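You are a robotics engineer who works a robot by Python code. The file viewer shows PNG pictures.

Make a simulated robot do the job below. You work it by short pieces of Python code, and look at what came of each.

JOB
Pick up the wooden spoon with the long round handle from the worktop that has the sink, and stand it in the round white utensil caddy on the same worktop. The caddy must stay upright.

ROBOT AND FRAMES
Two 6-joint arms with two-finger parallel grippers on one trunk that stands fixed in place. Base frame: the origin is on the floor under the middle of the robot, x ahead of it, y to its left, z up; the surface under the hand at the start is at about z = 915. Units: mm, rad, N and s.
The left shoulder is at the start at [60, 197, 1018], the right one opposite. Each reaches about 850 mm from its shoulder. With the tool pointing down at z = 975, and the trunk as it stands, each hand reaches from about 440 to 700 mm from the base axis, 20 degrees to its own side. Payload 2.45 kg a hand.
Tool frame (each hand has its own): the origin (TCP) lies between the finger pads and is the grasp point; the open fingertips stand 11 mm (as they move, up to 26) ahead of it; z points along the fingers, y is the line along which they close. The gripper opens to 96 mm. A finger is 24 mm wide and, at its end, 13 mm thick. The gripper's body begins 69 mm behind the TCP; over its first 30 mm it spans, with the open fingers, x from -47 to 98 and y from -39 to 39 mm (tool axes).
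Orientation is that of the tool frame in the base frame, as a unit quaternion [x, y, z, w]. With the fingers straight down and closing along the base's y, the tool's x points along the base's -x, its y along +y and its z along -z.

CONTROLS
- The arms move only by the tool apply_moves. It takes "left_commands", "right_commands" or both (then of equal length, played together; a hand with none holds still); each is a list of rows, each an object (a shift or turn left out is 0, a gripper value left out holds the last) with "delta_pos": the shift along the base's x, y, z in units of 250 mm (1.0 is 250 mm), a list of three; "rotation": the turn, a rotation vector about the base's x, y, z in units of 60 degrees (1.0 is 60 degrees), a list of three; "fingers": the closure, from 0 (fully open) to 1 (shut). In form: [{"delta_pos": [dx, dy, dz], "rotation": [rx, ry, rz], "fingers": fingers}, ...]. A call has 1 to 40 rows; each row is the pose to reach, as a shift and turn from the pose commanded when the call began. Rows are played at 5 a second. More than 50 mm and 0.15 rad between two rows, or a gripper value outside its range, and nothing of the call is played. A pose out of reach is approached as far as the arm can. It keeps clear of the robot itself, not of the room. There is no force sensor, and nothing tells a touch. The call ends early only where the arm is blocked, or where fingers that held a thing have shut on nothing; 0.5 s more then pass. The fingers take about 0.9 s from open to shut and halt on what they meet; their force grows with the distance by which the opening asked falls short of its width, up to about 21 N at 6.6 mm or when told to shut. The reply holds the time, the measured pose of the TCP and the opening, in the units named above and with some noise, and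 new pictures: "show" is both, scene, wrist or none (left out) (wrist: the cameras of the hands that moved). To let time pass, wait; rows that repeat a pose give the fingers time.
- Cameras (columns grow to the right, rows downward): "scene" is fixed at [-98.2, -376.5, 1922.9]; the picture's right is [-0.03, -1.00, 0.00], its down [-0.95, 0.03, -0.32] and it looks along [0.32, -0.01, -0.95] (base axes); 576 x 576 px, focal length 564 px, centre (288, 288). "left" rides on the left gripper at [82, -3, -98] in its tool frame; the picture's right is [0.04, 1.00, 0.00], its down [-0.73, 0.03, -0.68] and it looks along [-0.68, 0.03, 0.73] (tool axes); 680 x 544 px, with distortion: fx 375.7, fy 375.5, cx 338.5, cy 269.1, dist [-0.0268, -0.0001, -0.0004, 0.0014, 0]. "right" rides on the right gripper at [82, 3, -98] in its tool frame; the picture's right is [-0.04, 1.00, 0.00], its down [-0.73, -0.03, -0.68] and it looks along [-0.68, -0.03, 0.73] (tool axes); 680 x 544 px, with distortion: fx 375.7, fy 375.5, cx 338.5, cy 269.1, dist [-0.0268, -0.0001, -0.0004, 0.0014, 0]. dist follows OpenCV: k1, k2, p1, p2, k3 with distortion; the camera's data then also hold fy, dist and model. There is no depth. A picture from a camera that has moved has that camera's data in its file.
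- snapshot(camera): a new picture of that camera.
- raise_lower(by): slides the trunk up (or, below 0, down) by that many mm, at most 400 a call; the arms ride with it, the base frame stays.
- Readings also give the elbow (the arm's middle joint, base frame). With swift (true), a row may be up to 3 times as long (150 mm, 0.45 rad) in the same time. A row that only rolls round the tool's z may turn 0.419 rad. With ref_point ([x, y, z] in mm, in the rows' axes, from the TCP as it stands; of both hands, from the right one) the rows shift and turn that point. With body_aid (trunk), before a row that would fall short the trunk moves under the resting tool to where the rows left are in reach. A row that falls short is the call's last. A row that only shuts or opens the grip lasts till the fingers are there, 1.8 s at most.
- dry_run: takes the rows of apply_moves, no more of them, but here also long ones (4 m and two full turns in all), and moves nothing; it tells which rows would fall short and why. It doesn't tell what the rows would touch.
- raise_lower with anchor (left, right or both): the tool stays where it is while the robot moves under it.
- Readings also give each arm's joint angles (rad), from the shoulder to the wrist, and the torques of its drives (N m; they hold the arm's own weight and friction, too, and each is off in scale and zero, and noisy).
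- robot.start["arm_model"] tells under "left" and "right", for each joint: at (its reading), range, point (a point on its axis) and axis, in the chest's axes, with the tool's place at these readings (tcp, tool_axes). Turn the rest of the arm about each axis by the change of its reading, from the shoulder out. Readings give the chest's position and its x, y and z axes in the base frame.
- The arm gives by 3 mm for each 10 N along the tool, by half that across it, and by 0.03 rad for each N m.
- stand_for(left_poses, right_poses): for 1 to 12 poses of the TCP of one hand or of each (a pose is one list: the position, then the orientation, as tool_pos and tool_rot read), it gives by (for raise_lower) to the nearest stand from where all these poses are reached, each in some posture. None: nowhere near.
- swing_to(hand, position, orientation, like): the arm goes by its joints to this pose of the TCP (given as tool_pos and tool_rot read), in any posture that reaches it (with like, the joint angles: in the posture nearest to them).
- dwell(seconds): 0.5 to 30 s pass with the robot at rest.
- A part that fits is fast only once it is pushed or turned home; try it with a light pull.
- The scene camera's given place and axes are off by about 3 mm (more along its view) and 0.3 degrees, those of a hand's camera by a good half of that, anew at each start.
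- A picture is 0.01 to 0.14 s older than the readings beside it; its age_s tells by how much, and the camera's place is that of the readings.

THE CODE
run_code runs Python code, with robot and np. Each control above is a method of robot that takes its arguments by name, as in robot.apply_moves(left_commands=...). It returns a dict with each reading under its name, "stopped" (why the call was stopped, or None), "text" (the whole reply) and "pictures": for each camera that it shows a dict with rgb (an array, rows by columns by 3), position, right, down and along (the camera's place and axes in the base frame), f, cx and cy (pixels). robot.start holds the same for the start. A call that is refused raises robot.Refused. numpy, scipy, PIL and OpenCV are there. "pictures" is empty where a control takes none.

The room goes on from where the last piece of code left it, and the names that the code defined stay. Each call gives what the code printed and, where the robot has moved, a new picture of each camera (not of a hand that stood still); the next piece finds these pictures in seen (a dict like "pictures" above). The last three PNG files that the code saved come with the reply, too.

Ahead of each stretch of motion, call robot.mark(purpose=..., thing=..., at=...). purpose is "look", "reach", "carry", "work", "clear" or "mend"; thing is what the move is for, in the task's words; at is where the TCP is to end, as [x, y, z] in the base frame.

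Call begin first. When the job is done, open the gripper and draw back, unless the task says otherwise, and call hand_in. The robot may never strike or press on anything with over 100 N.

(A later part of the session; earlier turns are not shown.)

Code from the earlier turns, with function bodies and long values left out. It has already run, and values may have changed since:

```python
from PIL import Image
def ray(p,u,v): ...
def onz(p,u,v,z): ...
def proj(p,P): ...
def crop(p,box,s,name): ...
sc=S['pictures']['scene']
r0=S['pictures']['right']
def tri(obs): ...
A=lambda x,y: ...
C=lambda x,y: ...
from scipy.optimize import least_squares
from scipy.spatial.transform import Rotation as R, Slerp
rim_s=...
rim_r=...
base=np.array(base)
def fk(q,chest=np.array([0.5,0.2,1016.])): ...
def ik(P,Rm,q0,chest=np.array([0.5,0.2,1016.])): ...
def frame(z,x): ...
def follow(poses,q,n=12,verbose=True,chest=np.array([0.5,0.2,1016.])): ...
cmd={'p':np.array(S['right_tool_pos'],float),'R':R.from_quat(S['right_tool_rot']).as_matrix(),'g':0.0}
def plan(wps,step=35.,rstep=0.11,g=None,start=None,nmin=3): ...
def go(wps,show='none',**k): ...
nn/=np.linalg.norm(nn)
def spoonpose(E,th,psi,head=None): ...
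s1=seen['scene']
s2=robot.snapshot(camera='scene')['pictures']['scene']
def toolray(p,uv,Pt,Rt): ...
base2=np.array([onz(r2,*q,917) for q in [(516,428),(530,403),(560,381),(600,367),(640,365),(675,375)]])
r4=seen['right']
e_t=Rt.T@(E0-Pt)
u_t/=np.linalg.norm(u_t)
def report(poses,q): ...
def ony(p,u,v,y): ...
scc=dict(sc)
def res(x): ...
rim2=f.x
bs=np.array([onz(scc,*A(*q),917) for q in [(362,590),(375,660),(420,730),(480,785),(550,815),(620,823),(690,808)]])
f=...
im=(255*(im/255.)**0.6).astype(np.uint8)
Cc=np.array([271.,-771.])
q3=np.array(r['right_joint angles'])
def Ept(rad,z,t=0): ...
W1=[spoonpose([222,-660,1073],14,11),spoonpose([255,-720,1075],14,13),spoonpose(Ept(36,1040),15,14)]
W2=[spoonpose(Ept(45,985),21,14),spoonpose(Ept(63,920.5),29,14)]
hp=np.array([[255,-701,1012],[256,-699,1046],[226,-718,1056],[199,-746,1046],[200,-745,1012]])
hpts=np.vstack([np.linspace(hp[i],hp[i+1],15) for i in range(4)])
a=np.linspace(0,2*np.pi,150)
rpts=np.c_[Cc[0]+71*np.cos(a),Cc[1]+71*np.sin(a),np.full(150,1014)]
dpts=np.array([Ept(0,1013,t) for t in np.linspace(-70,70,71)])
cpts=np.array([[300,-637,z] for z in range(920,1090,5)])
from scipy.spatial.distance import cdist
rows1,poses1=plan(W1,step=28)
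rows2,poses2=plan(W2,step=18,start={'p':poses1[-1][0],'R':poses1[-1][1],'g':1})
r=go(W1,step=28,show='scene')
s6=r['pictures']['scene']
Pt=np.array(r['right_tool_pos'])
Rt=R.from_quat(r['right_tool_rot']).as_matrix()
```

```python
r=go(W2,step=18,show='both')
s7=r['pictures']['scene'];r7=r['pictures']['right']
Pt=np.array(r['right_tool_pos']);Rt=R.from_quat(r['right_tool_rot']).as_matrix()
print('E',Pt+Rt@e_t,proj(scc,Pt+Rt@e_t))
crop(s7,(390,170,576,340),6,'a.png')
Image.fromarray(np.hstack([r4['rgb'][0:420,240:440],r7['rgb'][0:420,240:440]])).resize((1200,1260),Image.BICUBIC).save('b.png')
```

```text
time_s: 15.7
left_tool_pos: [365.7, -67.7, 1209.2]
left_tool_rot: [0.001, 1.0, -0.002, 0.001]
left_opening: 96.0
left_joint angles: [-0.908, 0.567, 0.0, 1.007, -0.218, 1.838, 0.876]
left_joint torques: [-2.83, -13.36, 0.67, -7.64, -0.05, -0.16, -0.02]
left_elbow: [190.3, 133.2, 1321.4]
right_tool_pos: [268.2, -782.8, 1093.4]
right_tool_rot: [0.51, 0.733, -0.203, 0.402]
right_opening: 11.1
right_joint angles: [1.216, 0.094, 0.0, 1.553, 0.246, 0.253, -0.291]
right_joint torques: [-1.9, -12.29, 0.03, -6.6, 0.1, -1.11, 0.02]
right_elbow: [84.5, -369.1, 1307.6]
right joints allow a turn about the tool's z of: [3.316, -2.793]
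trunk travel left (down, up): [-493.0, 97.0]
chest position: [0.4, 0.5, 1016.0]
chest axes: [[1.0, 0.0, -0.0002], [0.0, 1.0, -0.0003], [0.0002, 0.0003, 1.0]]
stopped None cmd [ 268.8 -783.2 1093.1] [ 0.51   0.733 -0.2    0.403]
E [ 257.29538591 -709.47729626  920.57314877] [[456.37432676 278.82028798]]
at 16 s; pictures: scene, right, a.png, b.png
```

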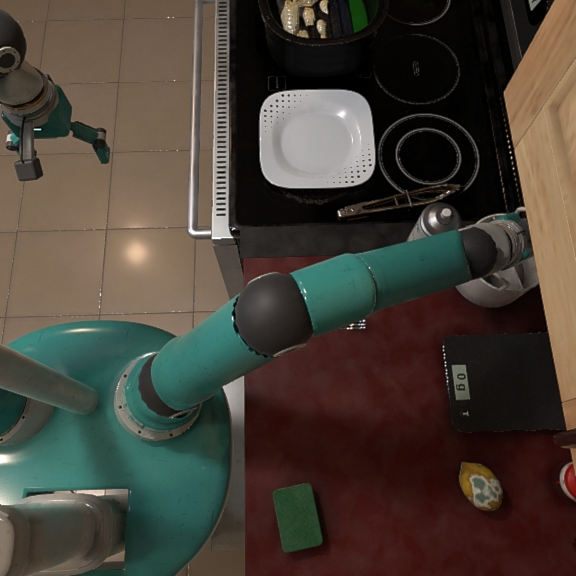

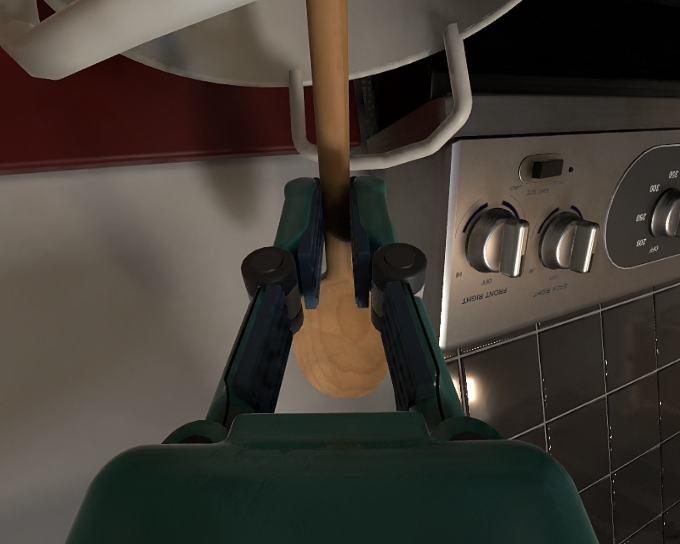

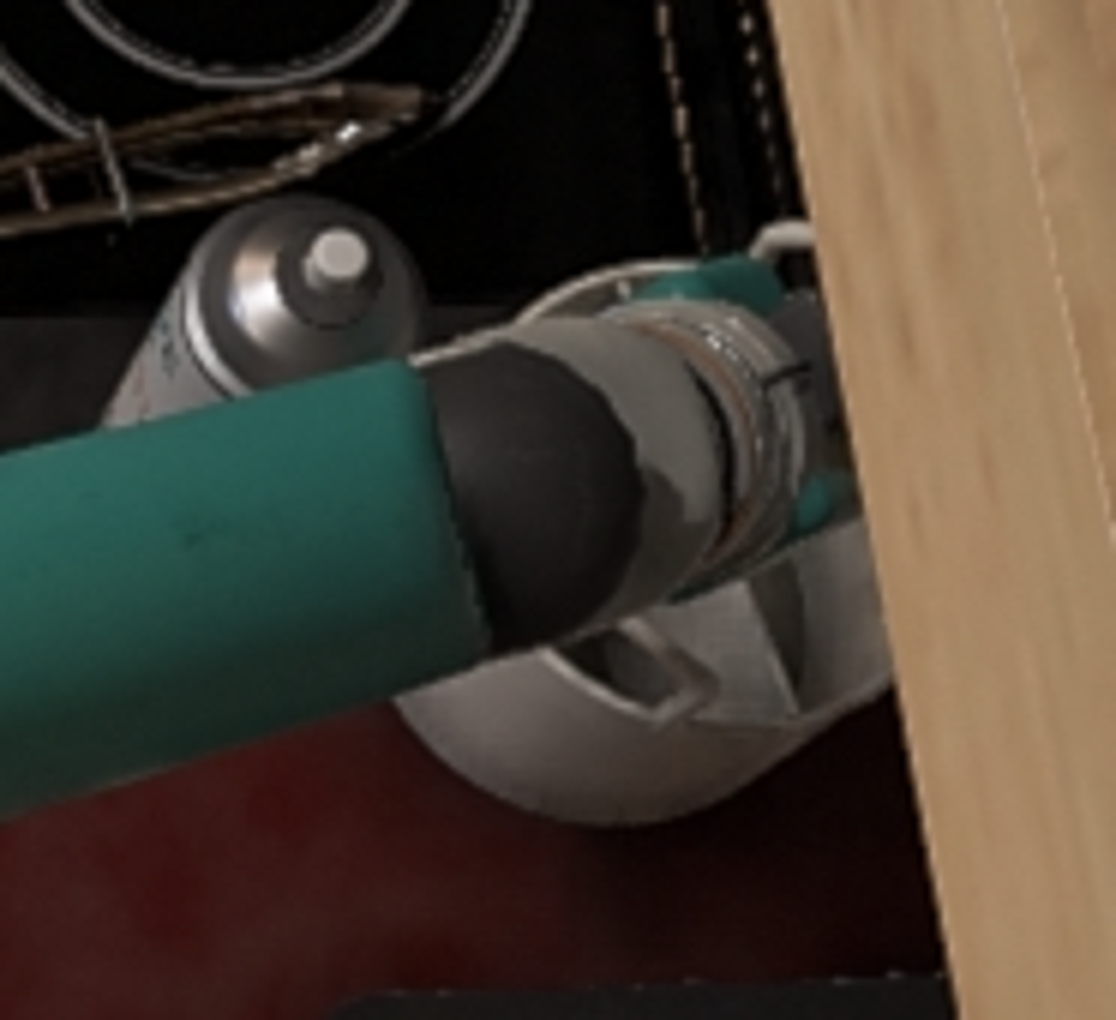

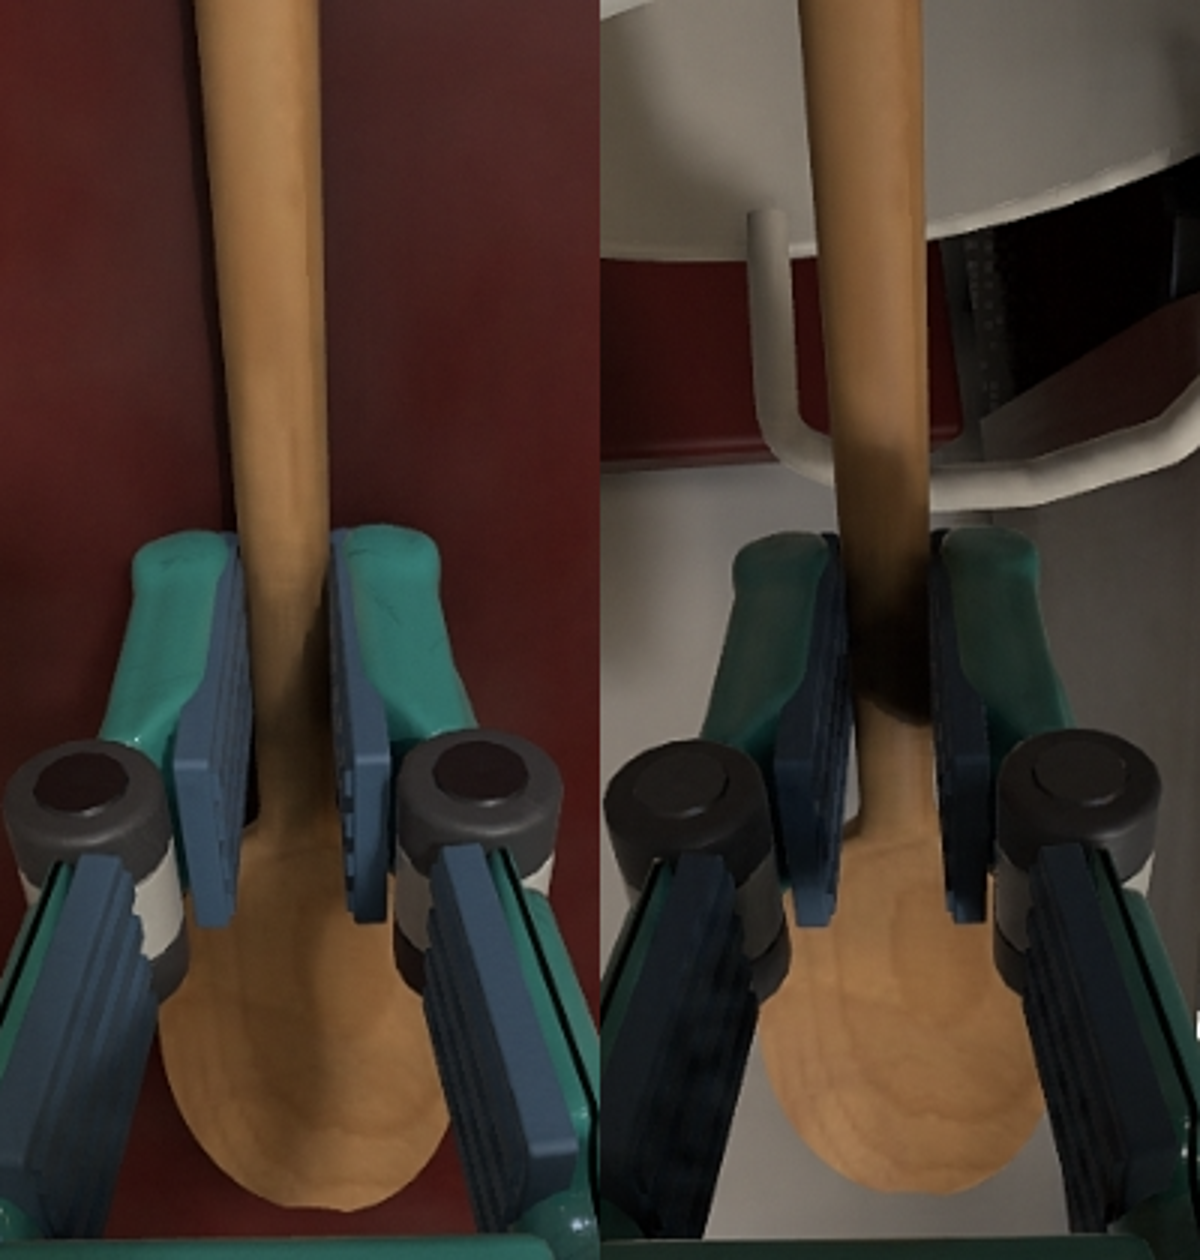

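```python
pts=[(122,54),(170,73),(230,85),(280,87),(360,77),(420,59),(480,30),(515,5)]
for z in (1010,1015,1020):
    b=np.array([onz(r7,*q,z) for q in pts])
    f=least_squares(lambda x:np.linalg.norm(b[:,:2]-x[:2],axis=1)-x[2],[267,-770,73]);print(z,f.x.round(1),f.fun.round(1))
print('h3',tri([(r7,(451,25)),(sc,A(737,285)),(r0,C(230,735))]),'h3top',tri([(r7,(461,110)),(sc,A(770,232)),(r0,C(180,815))]),'h2top',tri([(r7,(45,55)),(sc,A(695,685)),(r0,C(5,345))]))
print(r7['position'])
```

```text
1010 [ 275.3 -779.7   81.4] [ 0.1  0.1 -0.1 -0.3 -0.2  0.5  0.6 -0.7]
1015 [ 271.8 -772.4   76.2] [ 0.1  0.1 -0.1 -0.3 -0.2  0.5  0.5 -0.7]
1020 [ 268.3 -765.2   71. ] [ 0.1  0.1 -0.1 -0.3 -0.2  0.4  0.5 -0.6]
h3 (array([ 334. , -791.2, 1013. ]), [0.3, 0.2, 0.5]) h3top (array([ 333.5, -788. , 1046.7]), [2.1, 0.7, 1.8]) h2top (array([ 199.8, -746.2, 1046.6]), [4.6, 2.5, 2.1])
[ 221.1 -665.9 1088.2]
at 16 s; pictures: none, as the robot has not moved
```

```python
zt=cmd['R'][:,2]
Pback=np.array([185,-625,1165.])
robot.mark(purpose='clear',thing='wooden spoon',at=Pback.tolist())
r=robot.apply_moves(right_commands=[{'fingers':0.82},{'fingers':0.6}],show='both');cmd['g']=0.6
print(r['right_opening'],r['right_tool_pos'],r['time_s'])
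r8=r['pictures']['right']
```

```text
37.9 [268.9, -784.1, 1092.5] 16.9
at 17 s; pictures: scene, right
```

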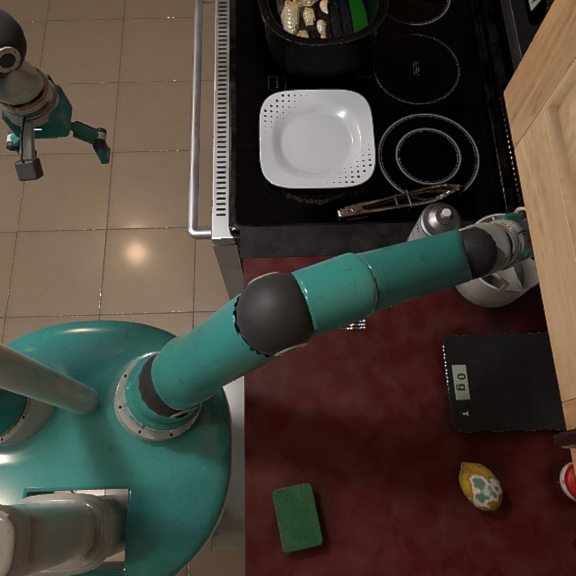

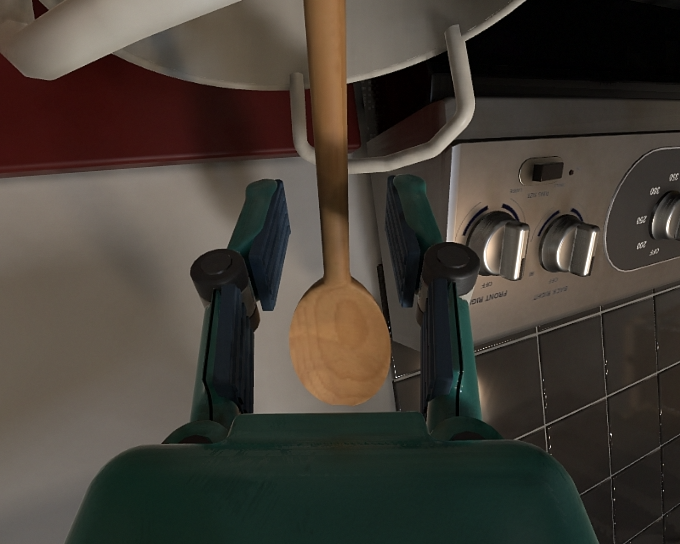

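```python
Pback=np.array([150,-575,1150.])
W3=[(cmd['p']-70*zt,cmd['R']),(Pback,R.from_rotvec(cmd['R'][:,1]*np.radians(14)).as_matrix()@cmd['R'])]
rows,poses=plan(W3,step=32,g=0.0)
report(poses,np.array(r['right_joint angles']))
t=robot.dry_run(right_commands=rows)['text'];print(t)
if 'every row is in reach' in t:
    robot.mark(purpose='clear',thing='wooden spoon',at=Pback.tolist())
    r=go(W3,step=32,g=0.0,show='both')
    s9=r['pictures']['scene'];r9=r['pictures']['right']
    crop(s9,(390,170,576,340),6,'a.png')
```

```text
P [ 265. -776. 1101.] E [ 254. -702.  929.] tip [ 283. -843. 1188.] wr [ 179. -620. 1233.] el [  80. -362. 1311.] cam [ 217. -658. 1095.] [ 0.25  0.26 -0.3 ]
P [ 256. -760. 1118.] E [ 246. -686.  946.] tip [ 274. -827. 1205.] wr [ 170. -604. 1250.] el [  72. -343. 1320.] cam [ 208. -642. 1112.] [ 0.24  0.29 -0.28]
P [ 244. -738. 1134.] E [ 233. -664.  961.] tip [ 262. -804. 1220.] wr [ 158. -582. 1266.] el [  63. -319. 1331.] cam [ 196. -619. 1127.] [ 0.26  0.31 -0.3 ]
P [ 230. -714. 1139.] E [ 219. -639.  967.] tip [ 249. -781. 1225.] wr [ 144. -559. 1272.] el [  54. -294. 1340.] cam [ 182. -595. 1133.] [ 0.31  0.31 -0.35]
P [ 216. -689. 1143.] E [ 204. -611.  972.] tip [ 236. -758. 1227.] wr [ 131. -537. 1280.] el [  47. -270. 1346.] cam [ 168. -571. 1140.] [ 0.33  0.35 -0.39]
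P [ 201. -663. 1146.] E [ 186. -579.  978.] tip [ 222. -734. 1228.] wr [ 118. -516. 1289.] el [  41. -245. 1350.] cam [ 152. -545. 1147.] [ 0.35  0.41 -0.41]
P [ 186. -636. 1148.] E [ 167. -545.  985.] tip [ 209. -711. 1226.] wr [ 104. -495. 1299.] el [  38. -221. 1353.] cam [ 136. -518. 1156.] [ 0.35  0.5  -0.42]
P [ 169. -608. 1149.] E [ 146. -508.  991.] tip [ 194. -686. 1223.] wr [  90. -476. 1309.] el [  39. -197. 1353.] cam [ 119. -491. 1165.] [ 0.37  0.6  -0.45]
P [ 156. -586. 1150.] E [ 129. -479.  997.] tip [ 183. -667. 1219.] wr [  80. -462. 1317.] el [  42. -179. 1353.] cam [ 106. -470. 1171.] [ 0.38  0.69 -0.48]
P [ 150. -575. 1150.] E [ 121. -466. 1000.] tip [ 178. -658. 1217.] wr [  75. -455. 1321.] el [  45. -171. 1353.] cam [  99. -460. 1174.] [ 0.39  0.74 -0.49]
every row is in reach
time_s: 19.5
left_tool_pos: [365.8, -68.0, 1209.1]
left_tool_rot: [0.001, 1.0, -0.002, 0.001]
left_opening: 96.0
left_joint angles: [-0.908, 0.567, 0.0, 1.007, -0.22, 1.838, 0.876]
left_joint torques: [-3.01, -13.62, 0.76, -7.41, -0.01, -0.17, -0.01]
left_elbow: [190.3, 133.2, 1321.4]
right_tool_pos: [149.5, -574.3, 1149.8]
right_tool_rot: [0.532, 0.776, -0.137, 0.31]
right_opening: 96.1
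right_joint angles: [1.468, -0.538, 0.0, 1.995, 0.389, 0.74, -0.494]
right_joint torques: [-0.8, -4.89, -0.01, -7.39, 0.32, -0.67, 0.05]
right_elbow: [46.8, -172.3, 1353.1]
right joints allow a turn about the tool's z of: [3.491, -2.443]
trunk travel left (down, up): [-493.0, 97.0]
chest position: [0.4, 0.2, 1016.0]
chest axes: [[1.0, 0.0, -0.0002], [0.0, 1.0, 0.0], [0.0002, 0.0, 1.0]]
stopped None cmd [ 150. -575. 1150.] [ 0.53   0.777 -0.136  0.311]
at 19 s; pictures: scene, right, a.png
```

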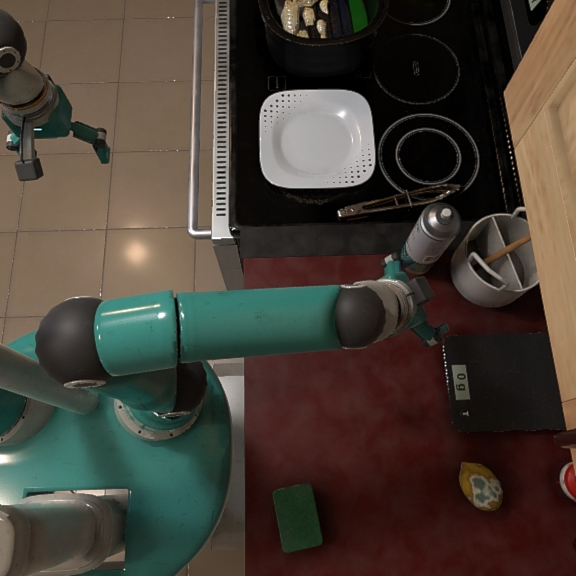

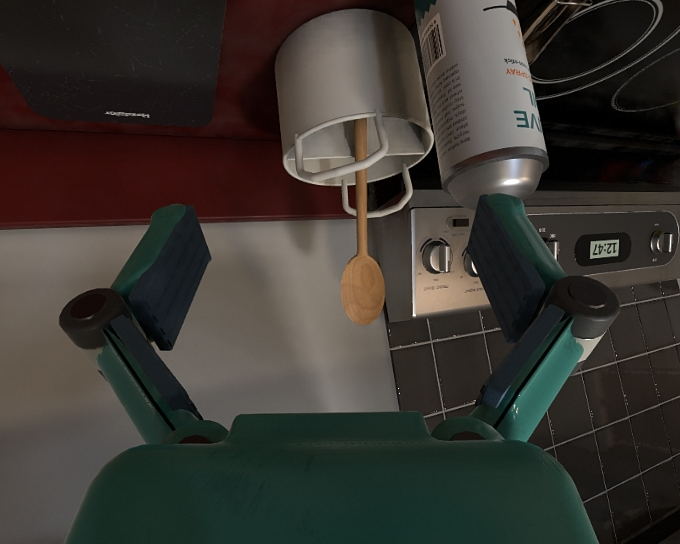

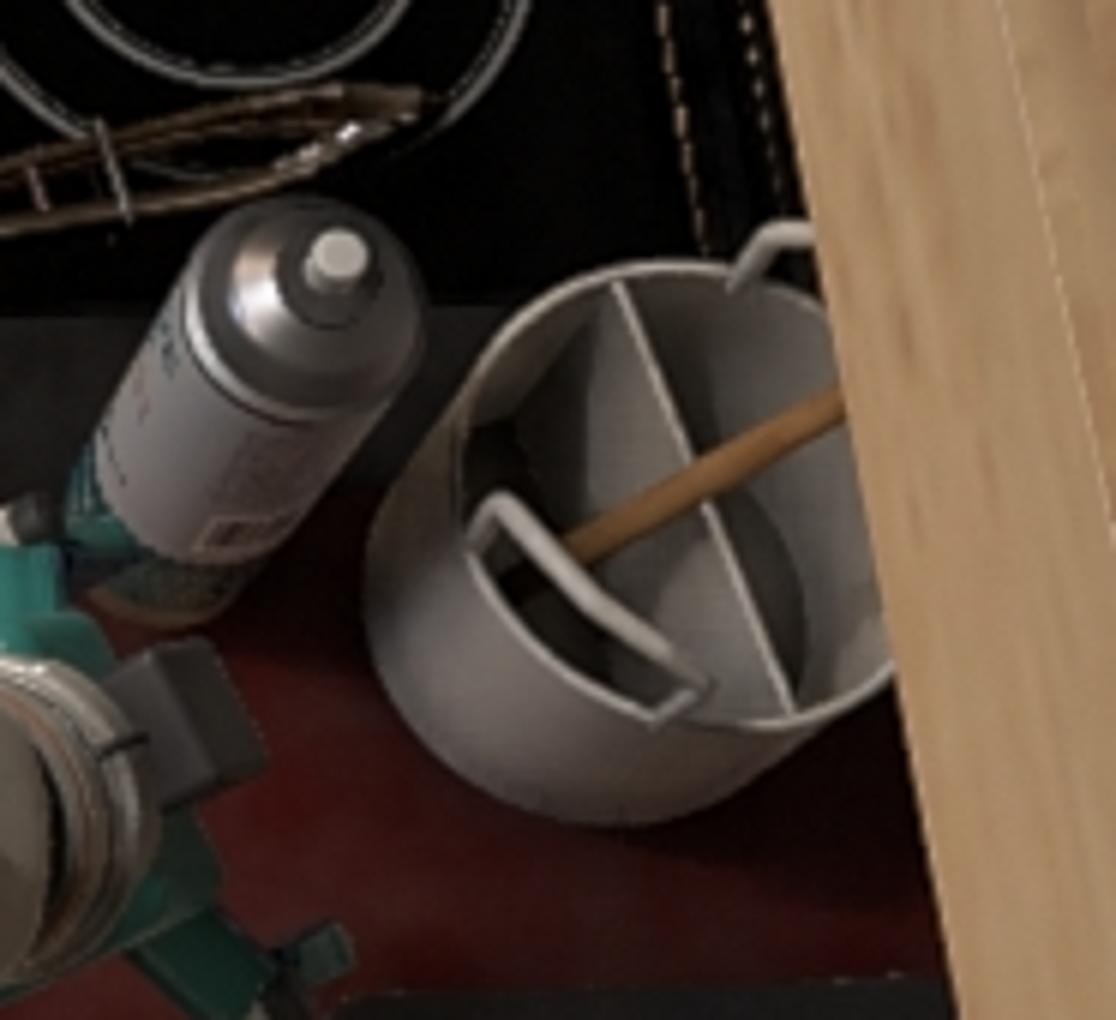

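```python
robot.dwell(seconds=2)
r10=robot.snapshot(camera='right')['pictures']['right']
def cen(p):
    a=p['rgb'][250:335,330:395].astype(float);m=(a[...,0]-a[...,2]>40)
    y,x=np.nonzero(m);return x.mean()+330,y.mean()+250,m.sum()
print(cen(r9),cen(r10))
N=tri([(r8,(337,277)),(r10,(362.5,254))]);print('neck',N)
v=N[0]-Ept(65,921);print('lean',np.degrees(np.arccos(v[2]/np.linalg.norm(v))),np.linalg.norm(v))
```

```text
(np.float64(362.345703125), np.float64(288.844140625), np.int64(2560)) (np.float64(362.39617486338796), np.float64(288.89383294301325), np.int64(2562))
neck (array([ 280.2, -817.4, 1105.3]), [0.4, 0.4])
lean 31.355960348514667 215.820342546551
at 21 s; pictures: scene
```

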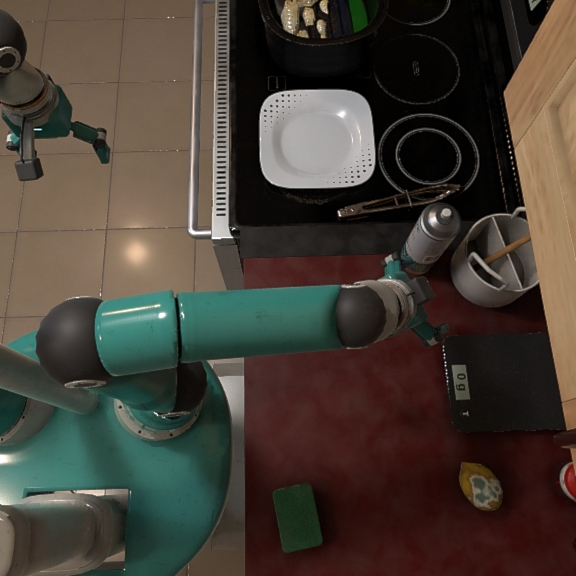

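Request:
hand_in()

```text
Handed in.
```

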